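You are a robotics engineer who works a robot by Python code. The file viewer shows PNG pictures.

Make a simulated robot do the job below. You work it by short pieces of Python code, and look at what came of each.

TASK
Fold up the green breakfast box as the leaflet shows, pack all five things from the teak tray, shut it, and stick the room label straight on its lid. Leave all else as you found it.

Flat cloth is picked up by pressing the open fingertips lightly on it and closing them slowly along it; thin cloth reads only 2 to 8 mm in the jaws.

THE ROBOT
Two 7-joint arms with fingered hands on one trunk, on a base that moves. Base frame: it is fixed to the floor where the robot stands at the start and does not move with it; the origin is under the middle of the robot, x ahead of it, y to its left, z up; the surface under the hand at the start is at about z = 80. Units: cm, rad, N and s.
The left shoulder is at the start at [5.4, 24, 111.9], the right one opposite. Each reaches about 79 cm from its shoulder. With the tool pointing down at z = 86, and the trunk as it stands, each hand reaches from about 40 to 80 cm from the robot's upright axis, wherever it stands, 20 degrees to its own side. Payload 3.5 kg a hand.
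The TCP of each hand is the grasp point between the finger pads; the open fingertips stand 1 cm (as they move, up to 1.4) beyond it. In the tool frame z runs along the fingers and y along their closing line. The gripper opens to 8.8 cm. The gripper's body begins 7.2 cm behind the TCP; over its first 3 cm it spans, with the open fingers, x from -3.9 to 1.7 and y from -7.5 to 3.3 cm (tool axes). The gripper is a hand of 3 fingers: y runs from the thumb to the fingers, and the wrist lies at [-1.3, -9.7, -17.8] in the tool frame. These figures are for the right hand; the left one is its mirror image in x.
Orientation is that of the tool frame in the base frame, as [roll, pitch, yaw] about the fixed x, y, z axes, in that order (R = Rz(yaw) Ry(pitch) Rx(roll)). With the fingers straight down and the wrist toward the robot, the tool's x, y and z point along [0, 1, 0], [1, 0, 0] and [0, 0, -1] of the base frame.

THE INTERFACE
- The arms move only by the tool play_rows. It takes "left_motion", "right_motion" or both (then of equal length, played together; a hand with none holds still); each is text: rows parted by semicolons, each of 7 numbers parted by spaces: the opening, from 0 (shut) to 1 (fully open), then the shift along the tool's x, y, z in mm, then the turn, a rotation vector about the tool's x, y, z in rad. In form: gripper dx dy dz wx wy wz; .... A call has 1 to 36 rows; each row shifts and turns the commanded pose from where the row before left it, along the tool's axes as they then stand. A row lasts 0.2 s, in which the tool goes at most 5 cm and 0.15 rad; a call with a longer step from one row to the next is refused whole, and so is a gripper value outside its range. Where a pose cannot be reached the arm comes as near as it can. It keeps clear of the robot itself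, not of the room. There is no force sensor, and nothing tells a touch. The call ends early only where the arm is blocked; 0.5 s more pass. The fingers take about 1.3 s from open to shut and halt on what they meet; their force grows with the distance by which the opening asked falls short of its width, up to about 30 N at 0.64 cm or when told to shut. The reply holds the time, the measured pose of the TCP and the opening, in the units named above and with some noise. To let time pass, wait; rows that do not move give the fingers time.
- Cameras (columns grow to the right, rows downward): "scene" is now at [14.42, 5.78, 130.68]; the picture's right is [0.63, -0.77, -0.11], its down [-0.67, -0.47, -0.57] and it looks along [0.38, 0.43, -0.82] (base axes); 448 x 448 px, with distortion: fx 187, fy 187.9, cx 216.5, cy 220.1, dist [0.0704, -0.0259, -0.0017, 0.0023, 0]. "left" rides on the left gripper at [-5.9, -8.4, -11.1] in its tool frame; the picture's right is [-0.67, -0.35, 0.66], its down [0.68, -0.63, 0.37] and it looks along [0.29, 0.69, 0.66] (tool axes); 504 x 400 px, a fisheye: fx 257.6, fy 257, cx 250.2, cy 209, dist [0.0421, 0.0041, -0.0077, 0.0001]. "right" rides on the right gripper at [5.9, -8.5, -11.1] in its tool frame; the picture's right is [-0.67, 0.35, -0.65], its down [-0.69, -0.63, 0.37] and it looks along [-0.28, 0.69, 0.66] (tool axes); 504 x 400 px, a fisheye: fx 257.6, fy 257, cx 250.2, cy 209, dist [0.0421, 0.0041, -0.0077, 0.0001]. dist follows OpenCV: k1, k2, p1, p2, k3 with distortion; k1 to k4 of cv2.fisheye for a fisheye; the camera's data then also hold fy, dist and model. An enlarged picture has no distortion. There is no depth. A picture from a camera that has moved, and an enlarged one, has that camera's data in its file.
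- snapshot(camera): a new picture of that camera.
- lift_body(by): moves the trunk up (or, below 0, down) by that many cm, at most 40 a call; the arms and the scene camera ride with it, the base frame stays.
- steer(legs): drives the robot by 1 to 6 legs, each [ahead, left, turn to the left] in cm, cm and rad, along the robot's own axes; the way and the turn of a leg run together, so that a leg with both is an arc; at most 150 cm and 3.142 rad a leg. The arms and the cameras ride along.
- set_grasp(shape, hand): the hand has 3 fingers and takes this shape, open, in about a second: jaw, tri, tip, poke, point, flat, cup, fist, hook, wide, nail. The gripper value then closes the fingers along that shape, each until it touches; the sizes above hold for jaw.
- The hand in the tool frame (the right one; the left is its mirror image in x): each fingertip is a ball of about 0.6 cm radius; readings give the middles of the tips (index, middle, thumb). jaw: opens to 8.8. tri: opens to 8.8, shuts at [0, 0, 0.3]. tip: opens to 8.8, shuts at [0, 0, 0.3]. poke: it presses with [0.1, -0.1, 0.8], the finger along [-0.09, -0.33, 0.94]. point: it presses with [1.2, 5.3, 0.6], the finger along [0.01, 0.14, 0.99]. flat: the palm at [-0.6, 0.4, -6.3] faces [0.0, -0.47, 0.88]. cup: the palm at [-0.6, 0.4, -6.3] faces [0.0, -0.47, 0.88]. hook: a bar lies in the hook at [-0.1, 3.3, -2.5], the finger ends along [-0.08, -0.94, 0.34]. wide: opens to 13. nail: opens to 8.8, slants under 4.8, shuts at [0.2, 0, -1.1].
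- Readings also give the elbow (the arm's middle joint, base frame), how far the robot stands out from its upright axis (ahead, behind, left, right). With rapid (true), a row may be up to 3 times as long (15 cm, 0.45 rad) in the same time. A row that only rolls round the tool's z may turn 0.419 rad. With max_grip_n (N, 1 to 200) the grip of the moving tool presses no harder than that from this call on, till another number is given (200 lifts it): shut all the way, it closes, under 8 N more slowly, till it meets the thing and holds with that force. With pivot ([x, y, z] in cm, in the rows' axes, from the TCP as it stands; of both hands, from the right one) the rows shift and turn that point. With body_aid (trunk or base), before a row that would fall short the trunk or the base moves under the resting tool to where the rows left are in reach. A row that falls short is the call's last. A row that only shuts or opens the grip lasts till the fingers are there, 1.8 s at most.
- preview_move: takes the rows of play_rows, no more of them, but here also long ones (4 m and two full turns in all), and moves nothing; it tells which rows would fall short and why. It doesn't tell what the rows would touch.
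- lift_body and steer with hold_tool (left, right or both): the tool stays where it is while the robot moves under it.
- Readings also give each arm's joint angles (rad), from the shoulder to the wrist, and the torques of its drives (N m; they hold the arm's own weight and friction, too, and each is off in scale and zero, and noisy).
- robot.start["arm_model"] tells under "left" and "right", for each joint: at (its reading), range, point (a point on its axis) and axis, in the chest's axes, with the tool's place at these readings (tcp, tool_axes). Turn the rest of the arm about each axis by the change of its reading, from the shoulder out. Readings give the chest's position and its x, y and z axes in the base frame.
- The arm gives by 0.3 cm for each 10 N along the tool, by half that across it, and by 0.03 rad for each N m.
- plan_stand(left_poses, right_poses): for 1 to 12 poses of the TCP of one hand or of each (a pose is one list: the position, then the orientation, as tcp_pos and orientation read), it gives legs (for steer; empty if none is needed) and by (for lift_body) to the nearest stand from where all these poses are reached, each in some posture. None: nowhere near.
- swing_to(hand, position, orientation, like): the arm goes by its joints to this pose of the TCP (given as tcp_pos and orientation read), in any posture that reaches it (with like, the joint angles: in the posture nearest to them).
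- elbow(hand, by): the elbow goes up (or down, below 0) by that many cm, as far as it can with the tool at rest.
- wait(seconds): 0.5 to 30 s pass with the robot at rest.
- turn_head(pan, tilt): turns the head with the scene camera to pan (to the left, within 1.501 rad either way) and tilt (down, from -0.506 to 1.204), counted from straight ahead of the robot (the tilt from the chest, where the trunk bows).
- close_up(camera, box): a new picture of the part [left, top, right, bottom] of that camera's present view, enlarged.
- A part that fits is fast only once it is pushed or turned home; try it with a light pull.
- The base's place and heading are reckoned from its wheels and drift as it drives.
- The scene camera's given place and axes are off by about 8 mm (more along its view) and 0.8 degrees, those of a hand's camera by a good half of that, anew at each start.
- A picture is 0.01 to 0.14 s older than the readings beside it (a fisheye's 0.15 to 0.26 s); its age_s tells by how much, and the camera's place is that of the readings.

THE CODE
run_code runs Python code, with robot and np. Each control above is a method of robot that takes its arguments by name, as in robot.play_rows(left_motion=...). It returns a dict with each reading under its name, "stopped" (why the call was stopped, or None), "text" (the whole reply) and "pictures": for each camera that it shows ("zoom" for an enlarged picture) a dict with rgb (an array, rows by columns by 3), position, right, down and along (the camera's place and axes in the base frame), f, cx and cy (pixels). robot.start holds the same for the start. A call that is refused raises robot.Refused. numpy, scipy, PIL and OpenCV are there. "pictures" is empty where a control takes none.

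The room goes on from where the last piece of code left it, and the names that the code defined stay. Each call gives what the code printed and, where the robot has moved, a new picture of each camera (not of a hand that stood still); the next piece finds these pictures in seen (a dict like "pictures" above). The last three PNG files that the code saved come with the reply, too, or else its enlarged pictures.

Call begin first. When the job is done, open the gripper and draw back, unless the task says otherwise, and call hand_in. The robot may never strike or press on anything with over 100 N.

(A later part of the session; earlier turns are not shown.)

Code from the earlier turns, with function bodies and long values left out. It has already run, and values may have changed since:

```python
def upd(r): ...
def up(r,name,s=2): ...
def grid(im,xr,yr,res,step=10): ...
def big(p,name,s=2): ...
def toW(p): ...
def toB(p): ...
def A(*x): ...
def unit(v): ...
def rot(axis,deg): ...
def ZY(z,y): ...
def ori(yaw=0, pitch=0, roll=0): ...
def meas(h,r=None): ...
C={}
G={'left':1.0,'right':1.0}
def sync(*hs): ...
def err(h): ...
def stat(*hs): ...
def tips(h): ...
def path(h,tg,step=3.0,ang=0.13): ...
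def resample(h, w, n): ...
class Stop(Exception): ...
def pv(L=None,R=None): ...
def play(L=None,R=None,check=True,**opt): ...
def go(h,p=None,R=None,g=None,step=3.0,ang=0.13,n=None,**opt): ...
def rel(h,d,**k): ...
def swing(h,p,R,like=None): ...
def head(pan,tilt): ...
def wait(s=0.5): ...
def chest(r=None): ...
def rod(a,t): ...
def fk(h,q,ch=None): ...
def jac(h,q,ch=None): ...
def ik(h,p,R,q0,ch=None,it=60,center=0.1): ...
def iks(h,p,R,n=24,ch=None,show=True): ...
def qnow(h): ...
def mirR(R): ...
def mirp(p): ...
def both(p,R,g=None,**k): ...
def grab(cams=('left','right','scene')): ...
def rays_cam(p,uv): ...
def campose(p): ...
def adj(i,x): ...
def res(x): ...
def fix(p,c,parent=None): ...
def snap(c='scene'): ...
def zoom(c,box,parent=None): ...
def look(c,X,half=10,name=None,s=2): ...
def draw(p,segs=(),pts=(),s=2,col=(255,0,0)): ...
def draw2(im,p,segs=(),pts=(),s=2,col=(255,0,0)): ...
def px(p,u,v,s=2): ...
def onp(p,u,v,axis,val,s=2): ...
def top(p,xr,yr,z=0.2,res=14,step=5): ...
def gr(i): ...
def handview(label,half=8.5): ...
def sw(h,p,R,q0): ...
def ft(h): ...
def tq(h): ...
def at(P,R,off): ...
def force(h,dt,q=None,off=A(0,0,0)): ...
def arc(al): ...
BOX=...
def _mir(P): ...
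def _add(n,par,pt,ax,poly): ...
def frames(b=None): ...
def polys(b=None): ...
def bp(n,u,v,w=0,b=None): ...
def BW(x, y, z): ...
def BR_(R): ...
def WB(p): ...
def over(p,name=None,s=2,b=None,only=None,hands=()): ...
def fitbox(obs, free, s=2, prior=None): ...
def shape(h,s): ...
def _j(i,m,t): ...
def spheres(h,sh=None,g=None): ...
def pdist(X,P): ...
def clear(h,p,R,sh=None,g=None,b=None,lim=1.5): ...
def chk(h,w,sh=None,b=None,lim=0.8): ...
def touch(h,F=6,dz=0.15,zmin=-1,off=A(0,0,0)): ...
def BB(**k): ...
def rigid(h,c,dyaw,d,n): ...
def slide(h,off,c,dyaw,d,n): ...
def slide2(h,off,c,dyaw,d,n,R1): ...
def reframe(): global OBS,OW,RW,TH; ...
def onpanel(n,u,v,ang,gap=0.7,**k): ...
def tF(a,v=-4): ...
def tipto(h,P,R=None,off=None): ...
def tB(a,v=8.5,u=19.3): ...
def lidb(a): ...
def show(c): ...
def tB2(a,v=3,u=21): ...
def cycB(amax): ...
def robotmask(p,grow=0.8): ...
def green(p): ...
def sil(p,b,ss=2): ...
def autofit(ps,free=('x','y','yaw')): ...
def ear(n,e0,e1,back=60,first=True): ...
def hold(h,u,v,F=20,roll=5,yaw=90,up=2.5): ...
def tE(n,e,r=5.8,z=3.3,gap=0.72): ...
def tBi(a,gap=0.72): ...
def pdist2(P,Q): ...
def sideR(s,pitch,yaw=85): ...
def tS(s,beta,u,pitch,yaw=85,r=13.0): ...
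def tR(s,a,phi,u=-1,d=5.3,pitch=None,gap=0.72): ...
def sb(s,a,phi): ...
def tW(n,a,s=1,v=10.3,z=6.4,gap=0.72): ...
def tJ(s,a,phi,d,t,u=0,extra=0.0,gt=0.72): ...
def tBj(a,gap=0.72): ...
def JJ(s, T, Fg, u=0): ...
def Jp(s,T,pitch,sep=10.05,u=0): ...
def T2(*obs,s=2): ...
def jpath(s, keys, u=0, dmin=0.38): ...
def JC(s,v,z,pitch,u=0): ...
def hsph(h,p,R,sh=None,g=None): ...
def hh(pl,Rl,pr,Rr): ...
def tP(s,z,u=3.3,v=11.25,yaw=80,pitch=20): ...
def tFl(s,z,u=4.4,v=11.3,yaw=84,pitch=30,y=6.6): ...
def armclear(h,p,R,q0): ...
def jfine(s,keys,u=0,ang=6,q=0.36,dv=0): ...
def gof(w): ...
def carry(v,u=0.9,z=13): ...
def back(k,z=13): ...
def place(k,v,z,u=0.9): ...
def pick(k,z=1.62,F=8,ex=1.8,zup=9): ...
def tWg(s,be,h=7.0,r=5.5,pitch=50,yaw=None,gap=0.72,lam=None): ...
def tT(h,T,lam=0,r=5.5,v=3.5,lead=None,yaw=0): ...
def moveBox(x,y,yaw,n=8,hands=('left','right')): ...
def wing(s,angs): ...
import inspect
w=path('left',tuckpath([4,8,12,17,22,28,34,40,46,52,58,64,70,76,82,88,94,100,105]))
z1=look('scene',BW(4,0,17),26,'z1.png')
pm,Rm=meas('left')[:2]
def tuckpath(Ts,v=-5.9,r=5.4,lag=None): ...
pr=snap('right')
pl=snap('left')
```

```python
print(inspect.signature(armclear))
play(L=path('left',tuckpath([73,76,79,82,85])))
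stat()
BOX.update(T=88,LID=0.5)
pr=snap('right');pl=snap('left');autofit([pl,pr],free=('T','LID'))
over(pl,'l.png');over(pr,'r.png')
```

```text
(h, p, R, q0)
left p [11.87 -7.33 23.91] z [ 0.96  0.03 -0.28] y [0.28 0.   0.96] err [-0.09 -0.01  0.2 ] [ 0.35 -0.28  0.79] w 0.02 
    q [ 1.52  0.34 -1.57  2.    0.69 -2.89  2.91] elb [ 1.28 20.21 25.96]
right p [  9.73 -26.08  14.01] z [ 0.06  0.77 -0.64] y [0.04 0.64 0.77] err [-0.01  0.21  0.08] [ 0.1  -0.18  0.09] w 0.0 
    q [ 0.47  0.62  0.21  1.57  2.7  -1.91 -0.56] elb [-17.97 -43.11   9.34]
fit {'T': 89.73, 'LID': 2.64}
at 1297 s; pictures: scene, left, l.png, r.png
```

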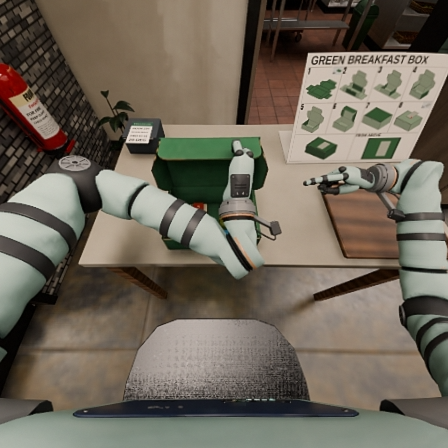

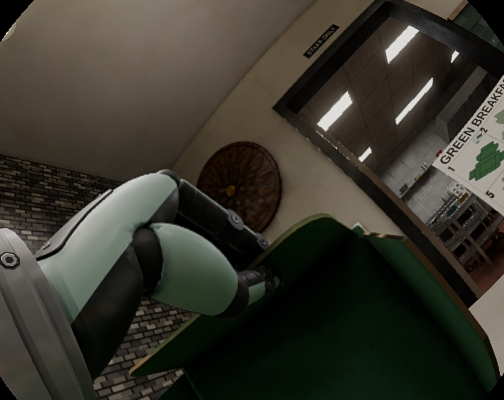

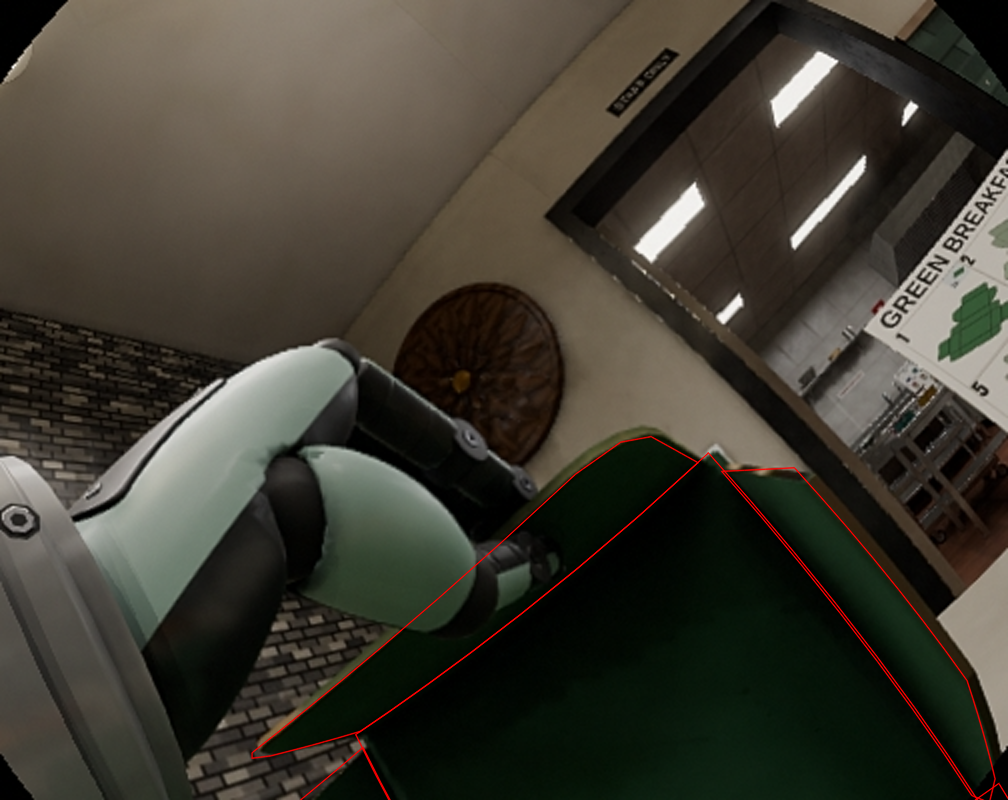

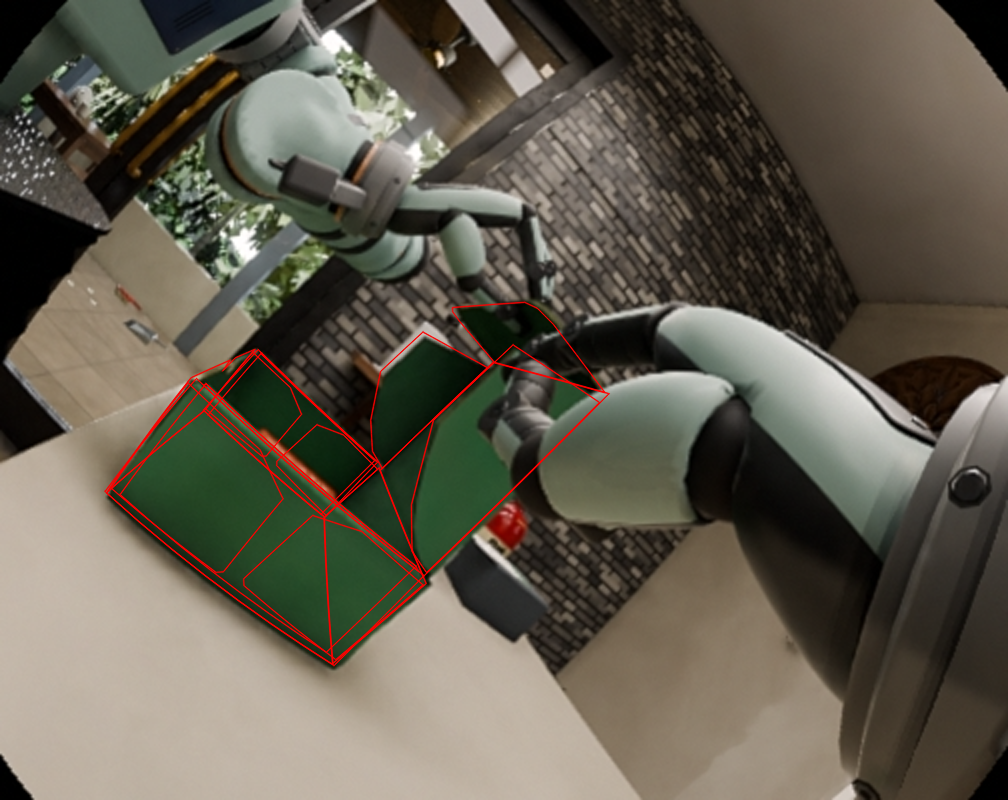

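```python
play(L=path('left',tuckpath([88,91,94,97,100])))
stat()
BOX.update(T=102,LID=1.5)
pr=snap('right');pl=snap('left');autofit([pl,pr],free=('T','LID'))
over(pr,'r0.png')
pm,Rm=meas('left')[:2]
print(WB(pm+Rm@A(0,0,0.3)), WB(bp('T',36.55,-6,0)))
play(L=path('left',tuckpath([95,90,85,80,75,72])))
go('left',g=0.4,n=1,check=False);wait(1.0)
BOX.update(T=74,LID=1)
pr=snap('right');pl=snap('left');autofit([pl,pr],free=('T','LID'))
over(pl,'l.png');over(pr,'r.png')
stat()
```

```text
left p [11.82 -7.41 22.42] z [ 1.    0.02 -0.1 ] y [ 0.1 -0.   1. ] err [-0.13 -0.1   0.17] [ 0.41 -0.5   0.33] w 0.02 
    q [ 1.45  0.32 -1.65  1.89  0.31 -2.77  2.81] elb [ 0.59 20.31 23.22]
right p [  9.73 -26.09  14.  ] z [ 0.06  0.77 -0.64] y [0.04 0.64 0.77] err [-0.01  0.19  0.07] [ 0.1  -0.18  0.09] w 0.0 
    q [ 0.47  0.62  0.21  1.57  2.7  -1.91 -0.56] elb [-17.97 -43.11   9.34]
fit {'T': 105.25, 'LID': 3.65}
[ 4.13 -6.1  22.39] [ 3.56 -6.   21.94]
fit {'T': 68.46, 'LID': -0.11}
left p [12.31 -7.54 25.  ] z [ 0.89  0.02 -0.45] y [0.45 0.01 0.89] err [ 0.03 -0.23  0.05] [ 0.12 -0.26  0.62] w 3.39 
    q [ 1.39  0.33 -1.31  2.06  0.48 -2.58  2.43] elb [ 0.28 20.78 22.6 ]
right p [  9.76 -26.08  13.99] z [ 0.06  0.77 -0.64] y [0.04 0.64 0.77] err [0.02 0.2  0.06] [ 0.1  -0.18  0.14] w 0.0 
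    q [ 0.47  0.62  0.21  1.57  2.7  -1.91 -0.56] elb [-18.02 -42.91   9.44]
at 1302 s; pictures: scene, left, r0.png, l.png, r.png
```

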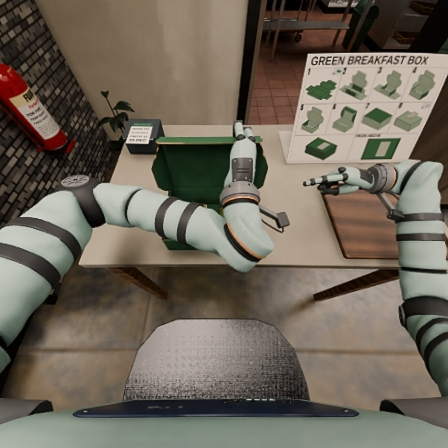

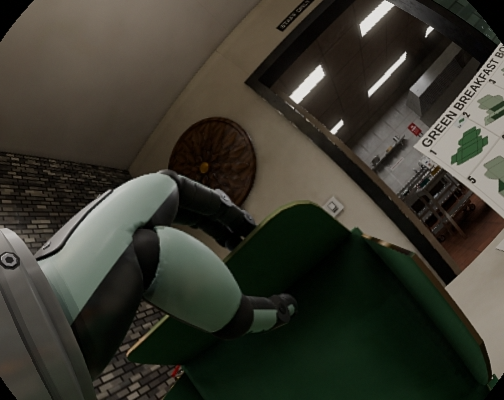

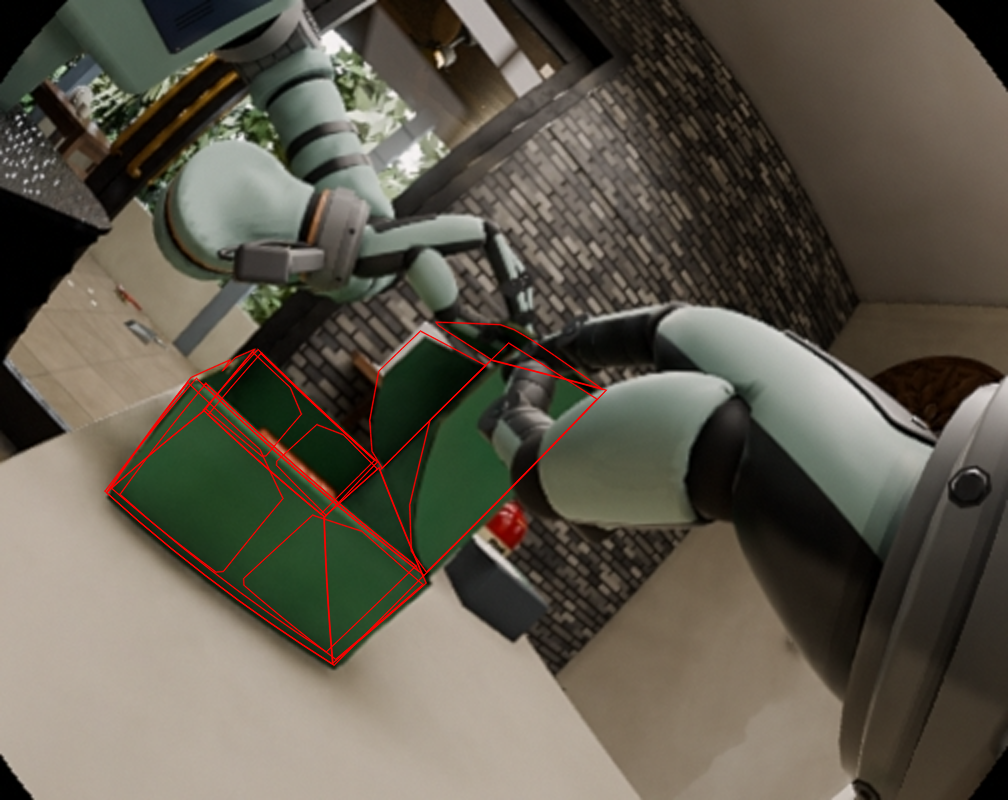

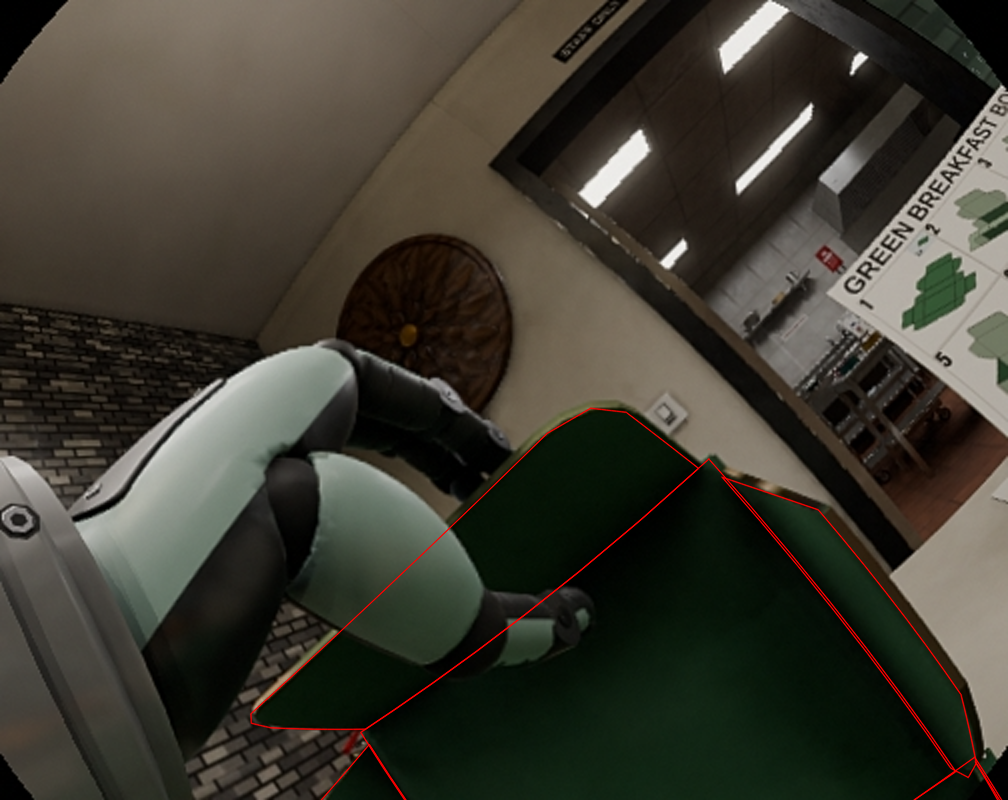

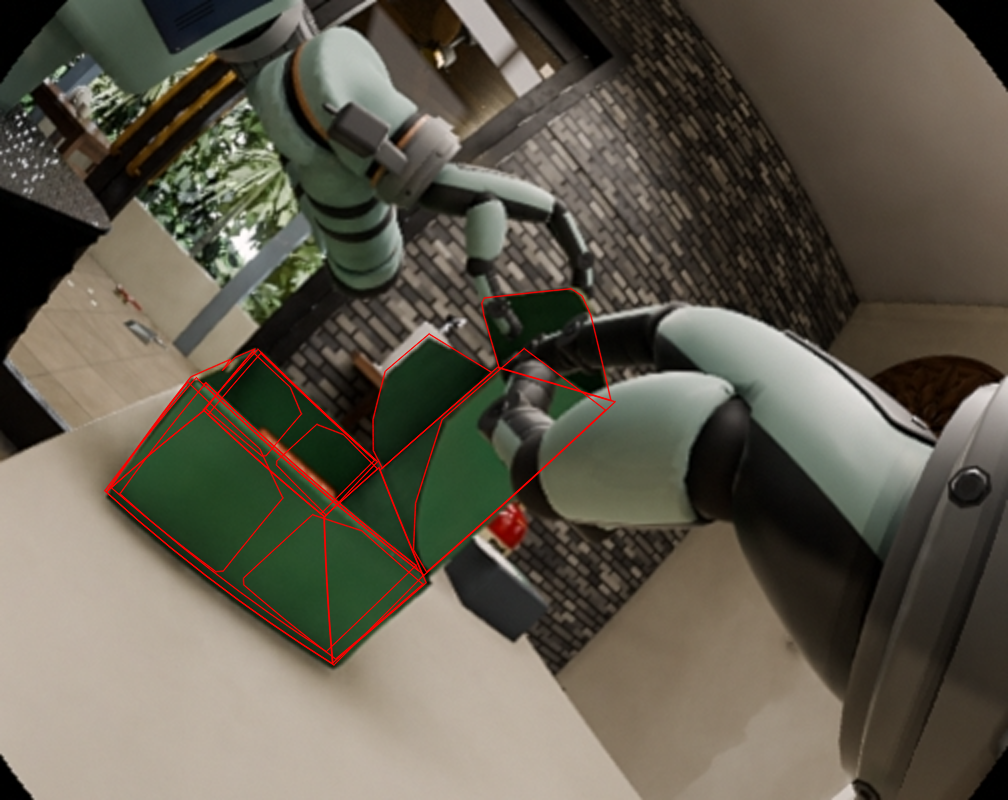

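```python
Rz=C['left'][1][:,2]
rel('left',-4.5*Rz,n=3,check=False,max_grip_n=200)
R0=BR_(ori(0,25))
w=path('left',[(C['left'][0]+A(0,3,6),BR_(ori(0,50)),0.4),(A(10,2,33),R0,0.4)]);chk('left',w);play(L=w)
go('left',g=gof(6.1),n=1,check=False);wait(1.5)
stat()
pm,Rm=meas('left')[:2]
print((tips('left')-pm)@Rm, gof(6.1))
z1=look('scene',BW(4,0,14),24,'z1.png');over(z1,'z1.png')
over(snap('right'),'r.png')
```

```text
clear left {}
left hand would fall short: row 7 (row 7: the arm would meet the robot's body; short by 1.5 cm and 0.087 rad; another posture of the arm reaches the last pose; with body_aid the robot looks for a place from which the rows are in reach)
left fingertips at the last pose, as now bent (base frame): [[29.9, 31.0, 113.6], [29.3, 32.3, 113.7], [25.7, 29.6, 111.7]]
Traceback (most recent call last):
  File "code193", line 4, in <module>
    w=path('left',[(C['left'][0]+A(0,3,6),BR_(ori(0,50)),0.4),(A(10,2,33),R0,0.4)]);chk('left',w);play(L=w)
                                                                                                  ~~~~^^^^^
Stop: preview
at 1303 s; pictures: scene, left
```

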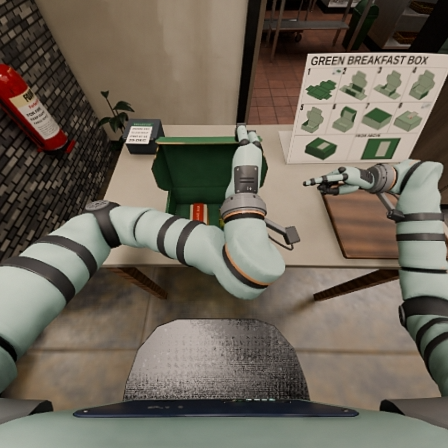

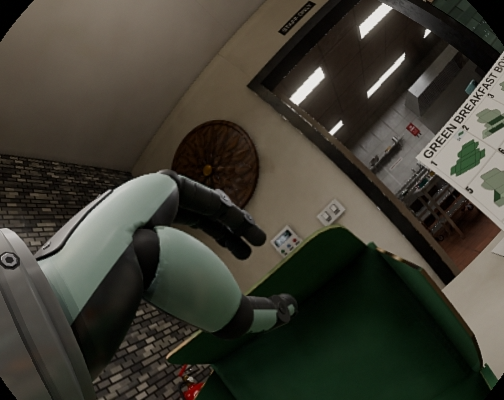

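```python
stat()
p0=C['left'][0]
w=path('left',[(p0+A(0.5,2,3.5),BR_(ori(0,52)),0.4),(A(13,0,33.5),BR_(ori(0,30)),0.4),(A(15,0,33.5),BR_(ori(0,5)),0.4)]);chk('left',w,lim=1.5)
print(pv(L=w))
```

```text
left p [ 8.35 -7.62 27.1 ] z [ 0.89  0.02 -0.45] y [0.45 0.01 0.89] err [ 0.08 -0.25  0.11] [0.17 0.03 0.45] w 3.39 
    q [ 1.25  0.22 -1.2   2.16  0.32 -2.61  2.19] elb [-1.98 18.95 18.33]
right p [  9.75 -26.08  13.99] z [ 0.06  0.77 -0.64] y [0.04 0.64 0.77] err [0.01 0.21 0.06] [ 0.1  -0.18  0.14] w 0.0 
    q [ 0.47  0.62  0.21  1.57  2.7  -1.91 -0.56] elb [-18.42 -43.43   9.5 ]
clear left {}
left hand would fall short: row 7, 8, 9 (row 7: the arm would meet the robot's body; short by 0.4 cm and 0.087 rad; another posture of the arm reaches the last pose; with body_aid the robot looks for a place from which the rows are in reach)
left fingertips at the last pose, as now bent (base frame): [[35.4, 31.3, 113.3], [34.8, 32.6, 113.4], [30.8, 29.7, 113.0]]
at 1303 s; pictures: scene
```

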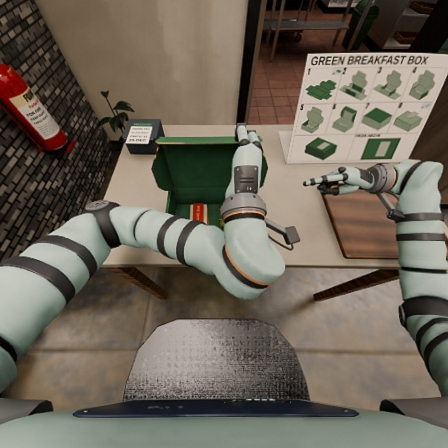

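```python
go('left',p0+A(0.5,2,3.5),BR_(ori(0,55)),0.4)
upd(robot.elbow(hand='left',by=15));stat()
w=path('left',[(A(13,0,33.5),BR_(ori(0,30)),0.4),(A(15,0,33.5),BR_(ori(0,5)),0.4)]);chk('left',w,lim=1.5)
print(pv(L=w))
```

```text
left p [ 8.85 -5.62 30.33] z [ 0.82  0.02 -0.57] y [0.57 0.01 0.82] err [ 0.08 -0.25 -0.16] [ 0.29 -0.32  0.39] w 3.39 
    q [ 1.32  0.25 -1.02  2.24  0.76 -2.84  2.31] elb [-0.83 19.02 21.12]
right p [  9.65 -26.17  13.96] z [ 0.06  0.77 -0.64] y [0.04 0.64 0.77] err [-0.09  0.11  0.03] [ 0.1  -0.18  0.14] w 0.0 
    q [ 0.47  0.62  0.21  1.57  2.7  -1.91 -0.56] elb [-17.95 -43.12   9.14]
clear left {}
left hand would fall short: row 6, 7, 8 (row 6: the arm would meet the robot's body; short by 0.4 cm and 0.087 rad; another posture of the arm reaches the last pose; with body_aid the robot looks for a place from which the rows are in reach)
left fingertips at the last pose, as now bent (base frame): [[35.4, 31.3, 113.3], [34.8, 32.6, 113.4], [30.8, 29.7, 113.0]]
at 1305 s; pictures: scene, left
```

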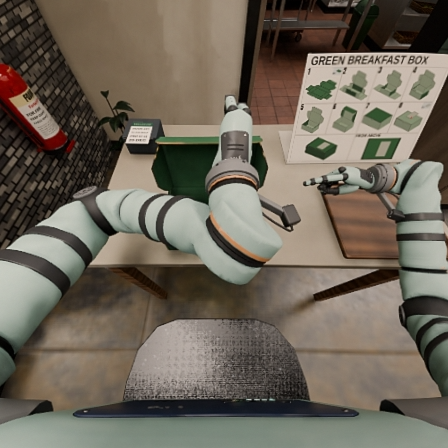

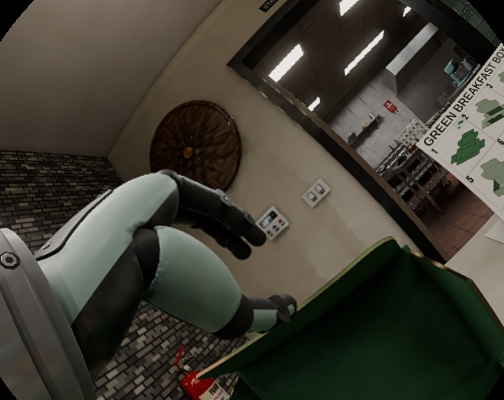

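```python
BOX.update(T=69,LID=0)
print(BOX)
print('front top',WB(bp('F',-15.53,5,0)),WB(bp('F',-15.53,5,0.15)),'hinge',WB(bp('LID',15.53,0,0)))
for lam in (50,55,60,64,68,70,72,75,80,85,90,94.6):
    out=[]
    for T in (90,95,98,101,104):
        b=BB(LID=lam,T=T); X=WB(bp('T',38.33,0,-0.15,b)); out.append('%5.2f/%4.1f'%(X[0],X[2]))
    print(lam,out, WB(bp('LID',31.13,0,0,BB(LID=lam)))[[0,2]])
for lam in (0,5,10,15,20,30,40,50,60):
    b=BB(LID=lam)
    print(lam,[WB(bp('WL',15.53+h,11.1+r,0,b)) for h,r in ((0.4,1.5),(2,4),(6,7),(11,7))])
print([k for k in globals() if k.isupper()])
```

```text
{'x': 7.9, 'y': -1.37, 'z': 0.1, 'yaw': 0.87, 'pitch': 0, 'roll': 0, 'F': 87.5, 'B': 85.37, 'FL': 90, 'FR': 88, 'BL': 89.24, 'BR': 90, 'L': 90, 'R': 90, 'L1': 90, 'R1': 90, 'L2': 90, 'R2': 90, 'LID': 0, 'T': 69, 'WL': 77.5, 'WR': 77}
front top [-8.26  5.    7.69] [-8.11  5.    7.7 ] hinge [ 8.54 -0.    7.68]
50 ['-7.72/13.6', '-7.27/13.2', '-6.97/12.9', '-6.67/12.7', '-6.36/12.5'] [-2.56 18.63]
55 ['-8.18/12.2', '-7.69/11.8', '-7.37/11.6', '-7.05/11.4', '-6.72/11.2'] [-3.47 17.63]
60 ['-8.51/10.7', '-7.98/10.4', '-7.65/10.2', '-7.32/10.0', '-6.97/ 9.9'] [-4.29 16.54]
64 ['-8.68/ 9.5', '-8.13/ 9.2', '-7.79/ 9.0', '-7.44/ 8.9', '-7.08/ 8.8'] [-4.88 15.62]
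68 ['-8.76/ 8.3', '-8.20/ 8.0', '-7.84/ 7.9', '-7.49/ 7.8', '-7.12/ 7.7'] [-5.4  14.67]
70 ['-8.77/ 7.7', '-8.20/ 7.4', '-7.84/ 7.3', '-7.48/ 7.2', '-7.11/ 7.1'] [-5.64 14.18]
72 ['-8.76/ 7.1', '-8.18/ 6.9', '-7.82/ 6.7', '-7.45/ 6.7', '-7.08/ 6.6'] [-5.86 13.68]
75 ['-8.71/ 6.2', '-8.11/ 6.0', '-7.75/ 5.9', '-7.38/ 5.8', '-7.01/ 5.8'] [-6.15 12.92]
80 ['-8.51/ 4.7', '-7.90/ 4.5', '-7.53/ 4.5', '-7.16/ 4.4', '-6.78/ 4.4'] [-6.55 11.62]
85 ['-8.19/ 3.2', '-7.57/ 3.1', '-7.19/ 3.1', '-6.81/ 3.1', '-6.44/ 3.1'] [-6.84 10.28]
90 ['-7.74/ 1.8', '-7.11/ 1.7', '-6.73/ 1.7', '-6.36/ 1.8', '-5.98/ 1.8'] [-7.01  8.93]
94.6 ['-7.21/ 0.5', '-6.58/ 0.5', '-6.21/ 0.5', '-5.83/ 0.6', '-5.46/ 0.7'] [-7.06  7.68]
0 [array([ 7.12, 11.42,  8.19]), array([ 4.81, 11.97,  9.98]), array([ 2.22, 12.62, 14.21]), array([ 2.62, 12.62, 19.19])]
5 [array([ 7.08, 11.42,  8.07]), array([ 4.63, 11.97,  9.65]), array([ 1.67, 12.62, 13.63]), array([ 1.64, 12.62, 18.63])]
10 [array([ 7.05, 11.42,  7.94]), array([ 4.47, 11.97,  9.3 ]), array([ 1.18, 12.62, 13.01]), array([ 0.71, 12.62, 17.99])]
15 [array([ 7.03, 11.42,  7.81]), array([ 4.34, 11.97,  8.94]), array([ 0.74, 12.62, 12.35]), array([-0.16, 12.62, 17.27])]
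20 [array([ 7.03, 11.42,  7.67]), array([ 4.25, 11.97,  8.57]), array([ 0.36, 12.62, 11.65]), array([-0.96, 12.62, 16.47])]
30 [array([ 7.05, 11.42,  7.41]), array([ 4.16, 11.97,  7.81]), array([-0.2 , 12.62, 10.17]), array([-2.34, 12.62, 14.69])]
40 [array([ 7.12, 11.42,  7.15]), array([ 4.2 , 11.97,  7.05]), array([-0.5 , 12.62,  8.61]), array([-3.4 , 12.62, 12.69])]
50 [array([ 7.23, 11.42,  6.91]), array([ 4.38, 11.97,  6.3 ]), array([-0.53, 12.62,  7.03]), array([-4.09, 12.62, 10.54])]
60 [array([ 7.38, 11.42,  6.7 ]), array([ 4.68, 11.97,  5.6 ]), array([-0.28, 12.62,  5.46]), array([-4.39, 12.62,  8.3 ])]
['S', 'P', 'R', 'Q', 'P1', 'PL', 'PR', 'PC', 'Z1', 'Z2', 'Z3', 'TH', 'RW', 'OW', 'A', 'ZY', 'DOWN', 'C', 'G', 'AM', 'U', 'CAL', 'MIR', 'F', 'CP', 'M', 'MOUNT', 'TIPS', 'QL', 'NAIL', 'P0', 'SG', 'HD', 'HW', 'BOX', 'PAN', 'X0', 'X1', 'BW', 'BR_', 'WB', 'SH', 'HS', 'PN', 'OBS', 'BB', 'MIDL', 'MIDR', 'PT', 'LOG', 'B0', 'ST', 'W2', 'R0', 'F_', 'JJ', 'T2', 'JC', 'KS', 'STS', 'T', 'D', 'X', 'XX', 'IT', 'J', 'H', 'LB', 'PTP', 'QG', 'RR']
at 1305 s; pictures: none, as the robot has not moved
```

```python
go('left',A(6,6,34),BR_(ori(0,58)),0.4)
go('left',g=gof(6.1),n=1,check=False);wait(2.0)
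pm,Rm=meas('left')[:2]
TP=(tips('left')-pm)@Rm;print(TP);stat()
from scipy.optimize import brentq
def tC(lam,T,r=5.0,v=0,pmin=0,roll=0,yaw=0,press=0.0,b0=None,tp=None):
    tp=TP if tp is None else tp
    b=BB(LID=lam,T=T)
    c=bp('T',31.13+r,v,-0.75,b)
    o=bp('LID',25,0,0,b);n=bp('LID',25,0,-1,b)-o
    def Rf(pi): return BR_(ori(yaw,pi)@rot('y',roll))
    def f(pi):
        R=Rf(pi);p=c-R@tp[2]
        return min((p+R@tp[0]-o)@n,(p+R@tp[1]-o)@n)-(0.75-press)
    phi=lam+BOX['B']-90
    pi=brentq(f,phi-70,phi-5)
    pi=max(pi,pmin);R=Rf(pi)
    return c-R@tp[2],R,pi,f(pi)
SCH=[(0,72),(4,77),(8,81),(14,85),(20,88),(30,92),(40,96),(50,99),(58,101),(64,102),(70,102),(74,101)]
for lam,T in SCH:
    p,R,pi,gap=tC(lam,T,r=np.interp(lam,[0,40],[5.8,5.0]));print(lam,T,WB(p),round(pi),round(gap,2),clear('left',p,R,'jaw',gof(6.1),BB(LID=lam,T=T),lim=1.0))
```

```text
left hand would fall short: row 4, 5 (row 4: joint 4 at its end (1 is at the shoulder); short by 1.0 cm and 0.0 rad; the last pose is in reach with the trunk moved by 10.0 cm; with body_aid the robot looks for a place from which the rows are in reach)
left fingertips at the last pose, as now bent (base frame): [[24.0, 32.7, 115.8], [23.3, 33.9, 115.9], [21.4, 32.0, 111.8]]
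Traceback (most recent call last):
  File "code197", line 1, in <module>
    go('left',A(6,6,34),BR_(ori(0,58)),0.4)
    ~~^^^^^^^^^^^^^^^^^^^^^^^^^^^^^^^^^^^^^
Stop: preview
at 1305 s; pictures: scene
```

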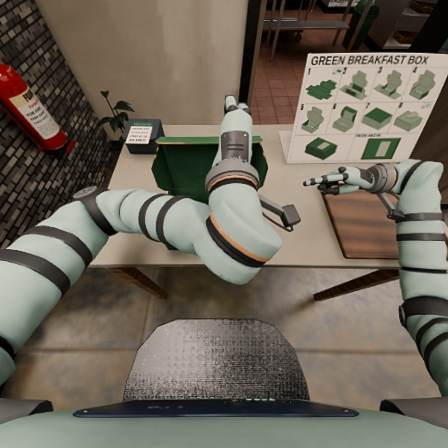

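```python
upd(robot.steer(legs=[[-7,0,0]]));sync()
go('left',C['left'][0]+A(2,8,4),BR_(ori(0,55)),0.4)
go('left',g=gof(6.1),n=1,check=False);wait(2.0)
pm,Rm=meas('left')[:2]
TP=(tips('left')-pm)@Rm;print(TP);stat()
from scipy.optimize import brentq
def tC(lam,T,r=5.0,v=0,pmin=0,roll=0,yaw=0,press=0.0,b0=None,tp=None):
    tp=TP if tp is None else tp
    b=BB(LID=lam,T=T)
    c=bp('T',31.13+r,v,-0.75,b)
    o=bp('LID',25,0,0,b);n=bp('LID',25,0,-1,b)-o
    def Rf(pi): return BR_(ori(yaw,pi)@rot('y',roll))
    def f(pi):
        R=Rf(pi);p=c-R@tp[2]
        return min((p+R@tp[0]-o)@n,(p+R@tp[1]-o)@n)-(0.75-press)
    phi=lam+BOX['B']-90
    try: pi=brentq(f,phi-75,phi-5)
    except ValueError: pi=-99
    pi=max(pi,pmin);R=Rf(pi)
    return c-R@tp[2],R,pi,f(pi)
SCH=[(0,72),(4,77),(8,81),(14,85),(20,88),(30,92),(40,96),(50,99),(58,101),(64,102),(70,102),(74,101)]
for lam,T in SCH:
    p,R,pi,gap=tC(lam,T,r=np.interp(lam,[0,40],[5.8,5.0]));print(lam,T,WB(p),round(pi),round(gap,2),clear('left',p,R,'jaw',gof(6.1),BB(LID=lam,T=T),lim=1.0))
z1=look('scene',BW(4,0,14),24,'z1.png');over(z1,'z1.png')
pr=snap('right');over(pr,'r.png')
```

```text
[[-0.51  3.6   0.37]
 [ 0.83  3.59  0.3 ]
 [-0.01 -3.78  0.27]]
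left p [ 3.72  2.43 34.42] z [ 0.82  0.02 -0.57] y [0.57 0.01 0.82] err [ 0.02 -0.04  0.12] [0.29 0.02 0.28] w 6.18 
    q [ 1.26  0.46 -0.78  2.42  0.75 -2.62  2.  ] elb [-7.7  26.21 21.9 ]
right p [  2.64 -26.17  14.04] z [ 0.06  0.77 -0.64] y [0.04 0.64 0.77] err [-0.   -0.01  0.02] [0. 0. 0.] w 0.0 
    q [ 0.47  0.62  0.21  1.57  2.7  -1.92 -0.56] elb [-24.92 -42.92   9.66]
0 72 [ 8.52  0.01 26.42] 0 1.31 {'T:thumb': 0.2}
4 77 [ 7.11  0.01 25.62] 0 1.22 {'T:thumb': 0.2}
8 81 [ 5.87  0.01 24.82] 0 1.15 {'T:thumb': 0.1}
14 85 [ 4.22  0.01 23.66] 0 1.08 {'T:thumb': 0.1}
20 88 [ 2.76  0.01 22.47] 0 0.97 {'T:thumb': 0.1}
30 92 [ 0.68  0.01 20.32] 0 0.65 {'LID:idx': 0.7, 'LID:mid': 0.8, 'T:thumb': 0.1}
40 96 [-0.95  0.01 17.92] 0 0.16 {'LID:idx': 0.3, 'LID:mid': 0.3, 'T:thumb': 0.0}
50 99 [-2.38  0.01 15.8 ] 8 -0.0 {'LID:idx': 0.1, 'LID:mid': 0.1, 'T:thumb': 0.0}
58 101 [-3.25  0.01 14.1 ] 16 -0.0 {'LID:idx': 0.1, 'LID:mid': 0.1, 'T:thumb': 0.0}
64 102 [-3.78  0.01 12.79] 22 -0.0 {'LID:idx': 0.1, 'LID:mid': 0.1, 'T:thumb': 0.0}
70 102 [-4.25  0.01 11.47] 28 -0.0 {'LID:idx': 0.1, 'LID:mid': 0.1, 'T:thumb': 0.0}
74 101 [-4.57  0.01 10.6 ] 32 -0.0 {'F:thumb': 0.7, 'LID:idx': 0.1, 'LID:mid': 0.1, 'T:thumb': 0.0}
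at 1310 s; pictures: scene, right, left, z1.png, r.png
```

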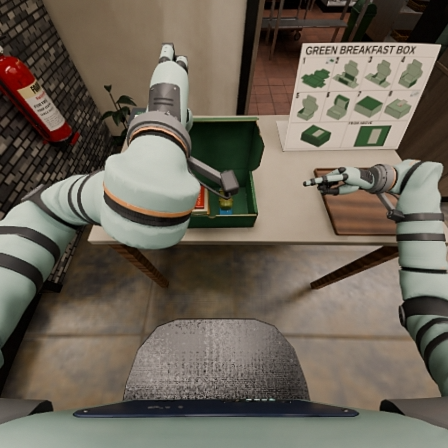

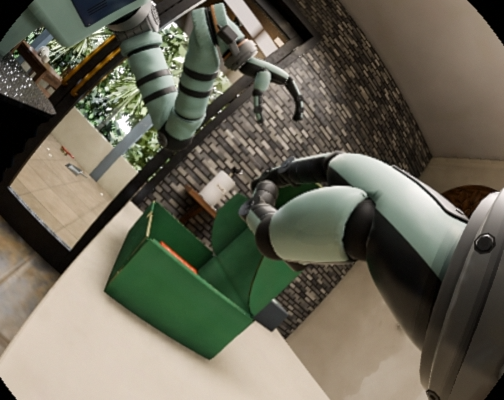

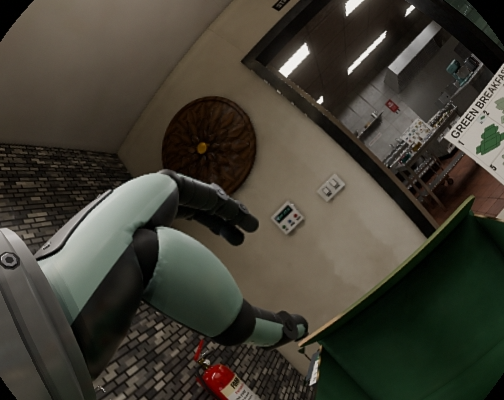

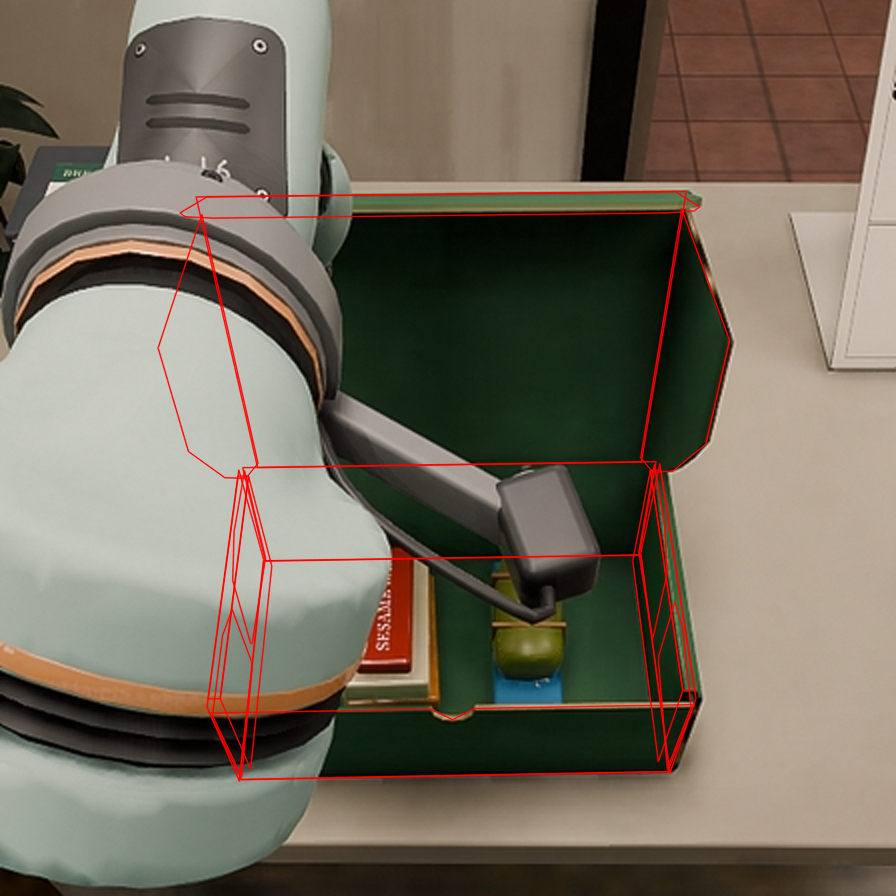

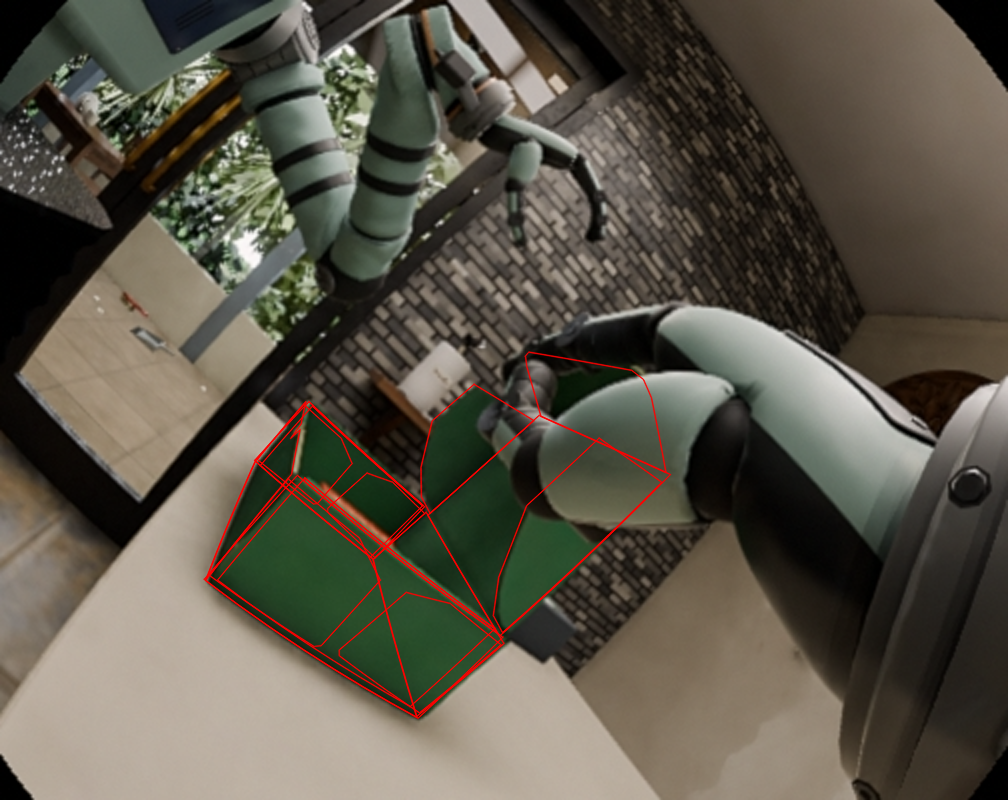

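```python
for roll in (0,-15,15):
    q=A(1.85,0.8,-1.1,1.8,1.8,-2.0,2.0);print('roll',roll)
    for lam,T in SCH[::2]+[(74,101)]:
        p,R,pi,gap=tC(lam,T,r=np.interp(lam,[0,40],[5.8,5.0]),roll=roll)
        q,e1,e2,_=ik('left',p,R,q);print(' ',lam,q,round(e1,2),round(e2,2),R[:,2])
```

```text
roll 0
  0 [ 1.9   0.67 -1.28  1.45  1.72 -1.72  1.76] 0.0 1.07 [ 0.  0. -1.]
  8 [ 1.92  0.71 -1.35  1.59  1.72 -1.69  1.87] 0.0 0.92 [ 0.  0. -1.]
  20 [ 1.93  0.74 -1.41  1.75  1.7  -1.68  2.  ] 0.0 0.77 [ 0.  0. -1.]
  40 [ 1.88  0.74 -1.47  1.91  1.62 -1.69  2.18] 0.0 0.6 [ 0.  0. -1.]
  58 [ 1.56  0.65 -1.34  2.13  1.29 -2.14  2.51] 0.0 0.38 [ 0.27  0.   -0.96]
  70 [ 0.61  0.1  -0.75  2.15  0.15 -2.02  1.45] 0.0 0.36 [ 0.47  0.01 -0.88]
  74 [ 0.5   0.06 -0.76  2.15 -0.08 -1.83  1.32] 0.0 0.36 [ 0.53  0.01 -0.85]
roll -15
  0 [ 1.73  0.76 -1.1   1.56  1.62 -1.57  1.77] 0.0 0.96 [ 0.   -0.26 -0.97]
  8 [ 1.75  0.81 -1.18  1.7   1.6  -1.53  1.88] 0.0 0.81 [ 0.   -0.26 -0.97]
  20 [ 1.73  0.85 -1.22  1.85  1.55 -1.53  2.01] 0.0 0.66 [ 0.   -0.26 -0.97]
  40 [ 1.61  0.84 -1.22  2.01  1.44 -1.6   2.17] 0.0 0.5 [ 0.   -0.26 -0.97]
  58 [ 0.92  0.46 -0.76  2.21  0.84 -2.06  1.94] 0.0 0.3 [ 0.29 -0.25 -0.92]
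  70 [ 0.54  0.24 -0.69  2.25  0.2  -1.71  1.45] 0.0 0.27 [ 0.47 -0.25 -0.84]
  74 [ 0.45  0.21 -0.71  2.24  0.02 -1.55  1.36] 0.0 0.27 [ 0.53 -0.25 -0.81]
roll 15
  0 [ 2.01  0.54 -1.42  1.31  1.81 -1.88  1.73] 0.0 0.94 [-0.    0.26 -0.97]
  8 [ 2.04  0.58 -1.49  1.46  1.84 -1.85  1.84] 0.0 0.93 [-0.    0.26 -0.97]
  20 [ 2.06  0.6  -1.56  1.62  1.84 -1.83  1.98] 0.0 0.89 [-0.    0.26 -0.97]
  40 [ 2.05  0.59 -1.64  1.78  1.79 -1.8   2.16] 0.0 0.73 [-0.    0.26 -0.97]
  58 [ 2.05  0.49 -1.79  2.    1.57 -1.99  2.66] 0.0 0.34 [ 0.28  0.26 -0.92]
  70 [ 2.07  0.33 -1.96  2.03  1.54 -2.18  3.  ] 1.4 0.0 [ 0.46  0.27 -0.85]
  74 [ 2.12  0.24 -2.05  2.02  1.56 -2.19  3.  ] 5.33 0.0 [ 0.52  0.27 -0.81]
at 1310 s; pictures: none, as the robot has not moved
```

```python
def cpath(sch,**k):
    return [tC(lam,T,r=np.interp(lam,[0,40],[5.8,5.0]),**k)[:2]+(G['left'],) for lam,T in sch]
for roll in (-15,-25,-35):
  for pmin in (0,10):
    tg=cpath(SCH,roll=roll,pmin=pmin)
    p0,R0,_=tg[0]
    w=path('left',[(A(11,3,34),BR_(ori(0,35)@rot('y',roll)),G['left']),(p0+A(0,0,4),R0,G['left'])]+tg)
    print(roll,pmin,len(w),str(pv(L=w)).split('\n')[0][:200])
```

```text
-15 0 24 every row is in reach
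-15 10 21 every row is in reach
-25 0 25 every row is in reach
-25 10 23 every row is in reach
-35 0 26 every row is in reach
-35 10 24 every row is in reach
at 1310 s; pictures: scene
```

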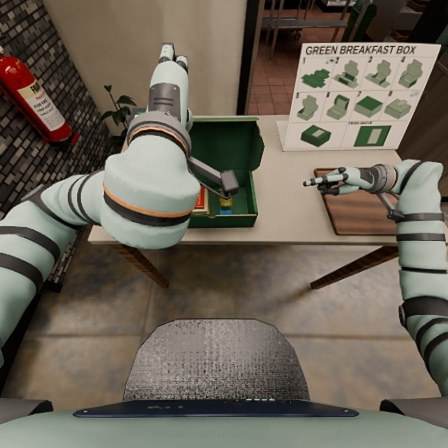

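```python
KW=dict(roll=-20,pmin=5)
tg=cpath(SCH,**KW);p0,R0,_=tg[0]
w=path('left',[(A(11,3,34),BR_(ori(0,35)@rot('y',-20)),G['left']),(p0+A(0,0,4),R0,G['left']),(p0+A(0,0,1.2),R0,G['left'])]);chk('left',w);play(L=w)
stat()
print([WB(t) for t in tips('left')])
z1=look('scene',BW(4,0,14),24,'z1.png');over(z1,'z1.png')
pr=snap('right');over(pr,'r.png')
pl=snap('left');over(pl,'l.png')
```

```text
clear left {}
left p [16.63 -1.21 27.94] z [ 0.09 -0.34 -0.94] y [1.   0.01 0.09] err [ 0.26 -0.07  0.01] [ 0.09 -0.2  -0.35] w 6.18 
    q [ 1.42  0.54 -0.58  1.64  1.39 -1.92  1.76] elb [-6.2  27.23 27.43]
right p [  2.62 -26.17  14.05] z [ 0.06  0.77 -0.64] y [0.04 0.64 0.77] err [-0.03 -0.01  0.03] [0. 0. 0.] w 0.0 
    q [ 0.47  0.62  0.21  1.57  2.7  -1.91 -0.56] elb [-24.86 -43.09   9.7 ]
[array([12.33, -0.6 , 28.09]), array([12.5 ,  0.81, 27.72]), array([ 4.99, -0.05, 27.35])]
at 1313 s; pictures: scene, left, z1.png, r.png, l.png
```

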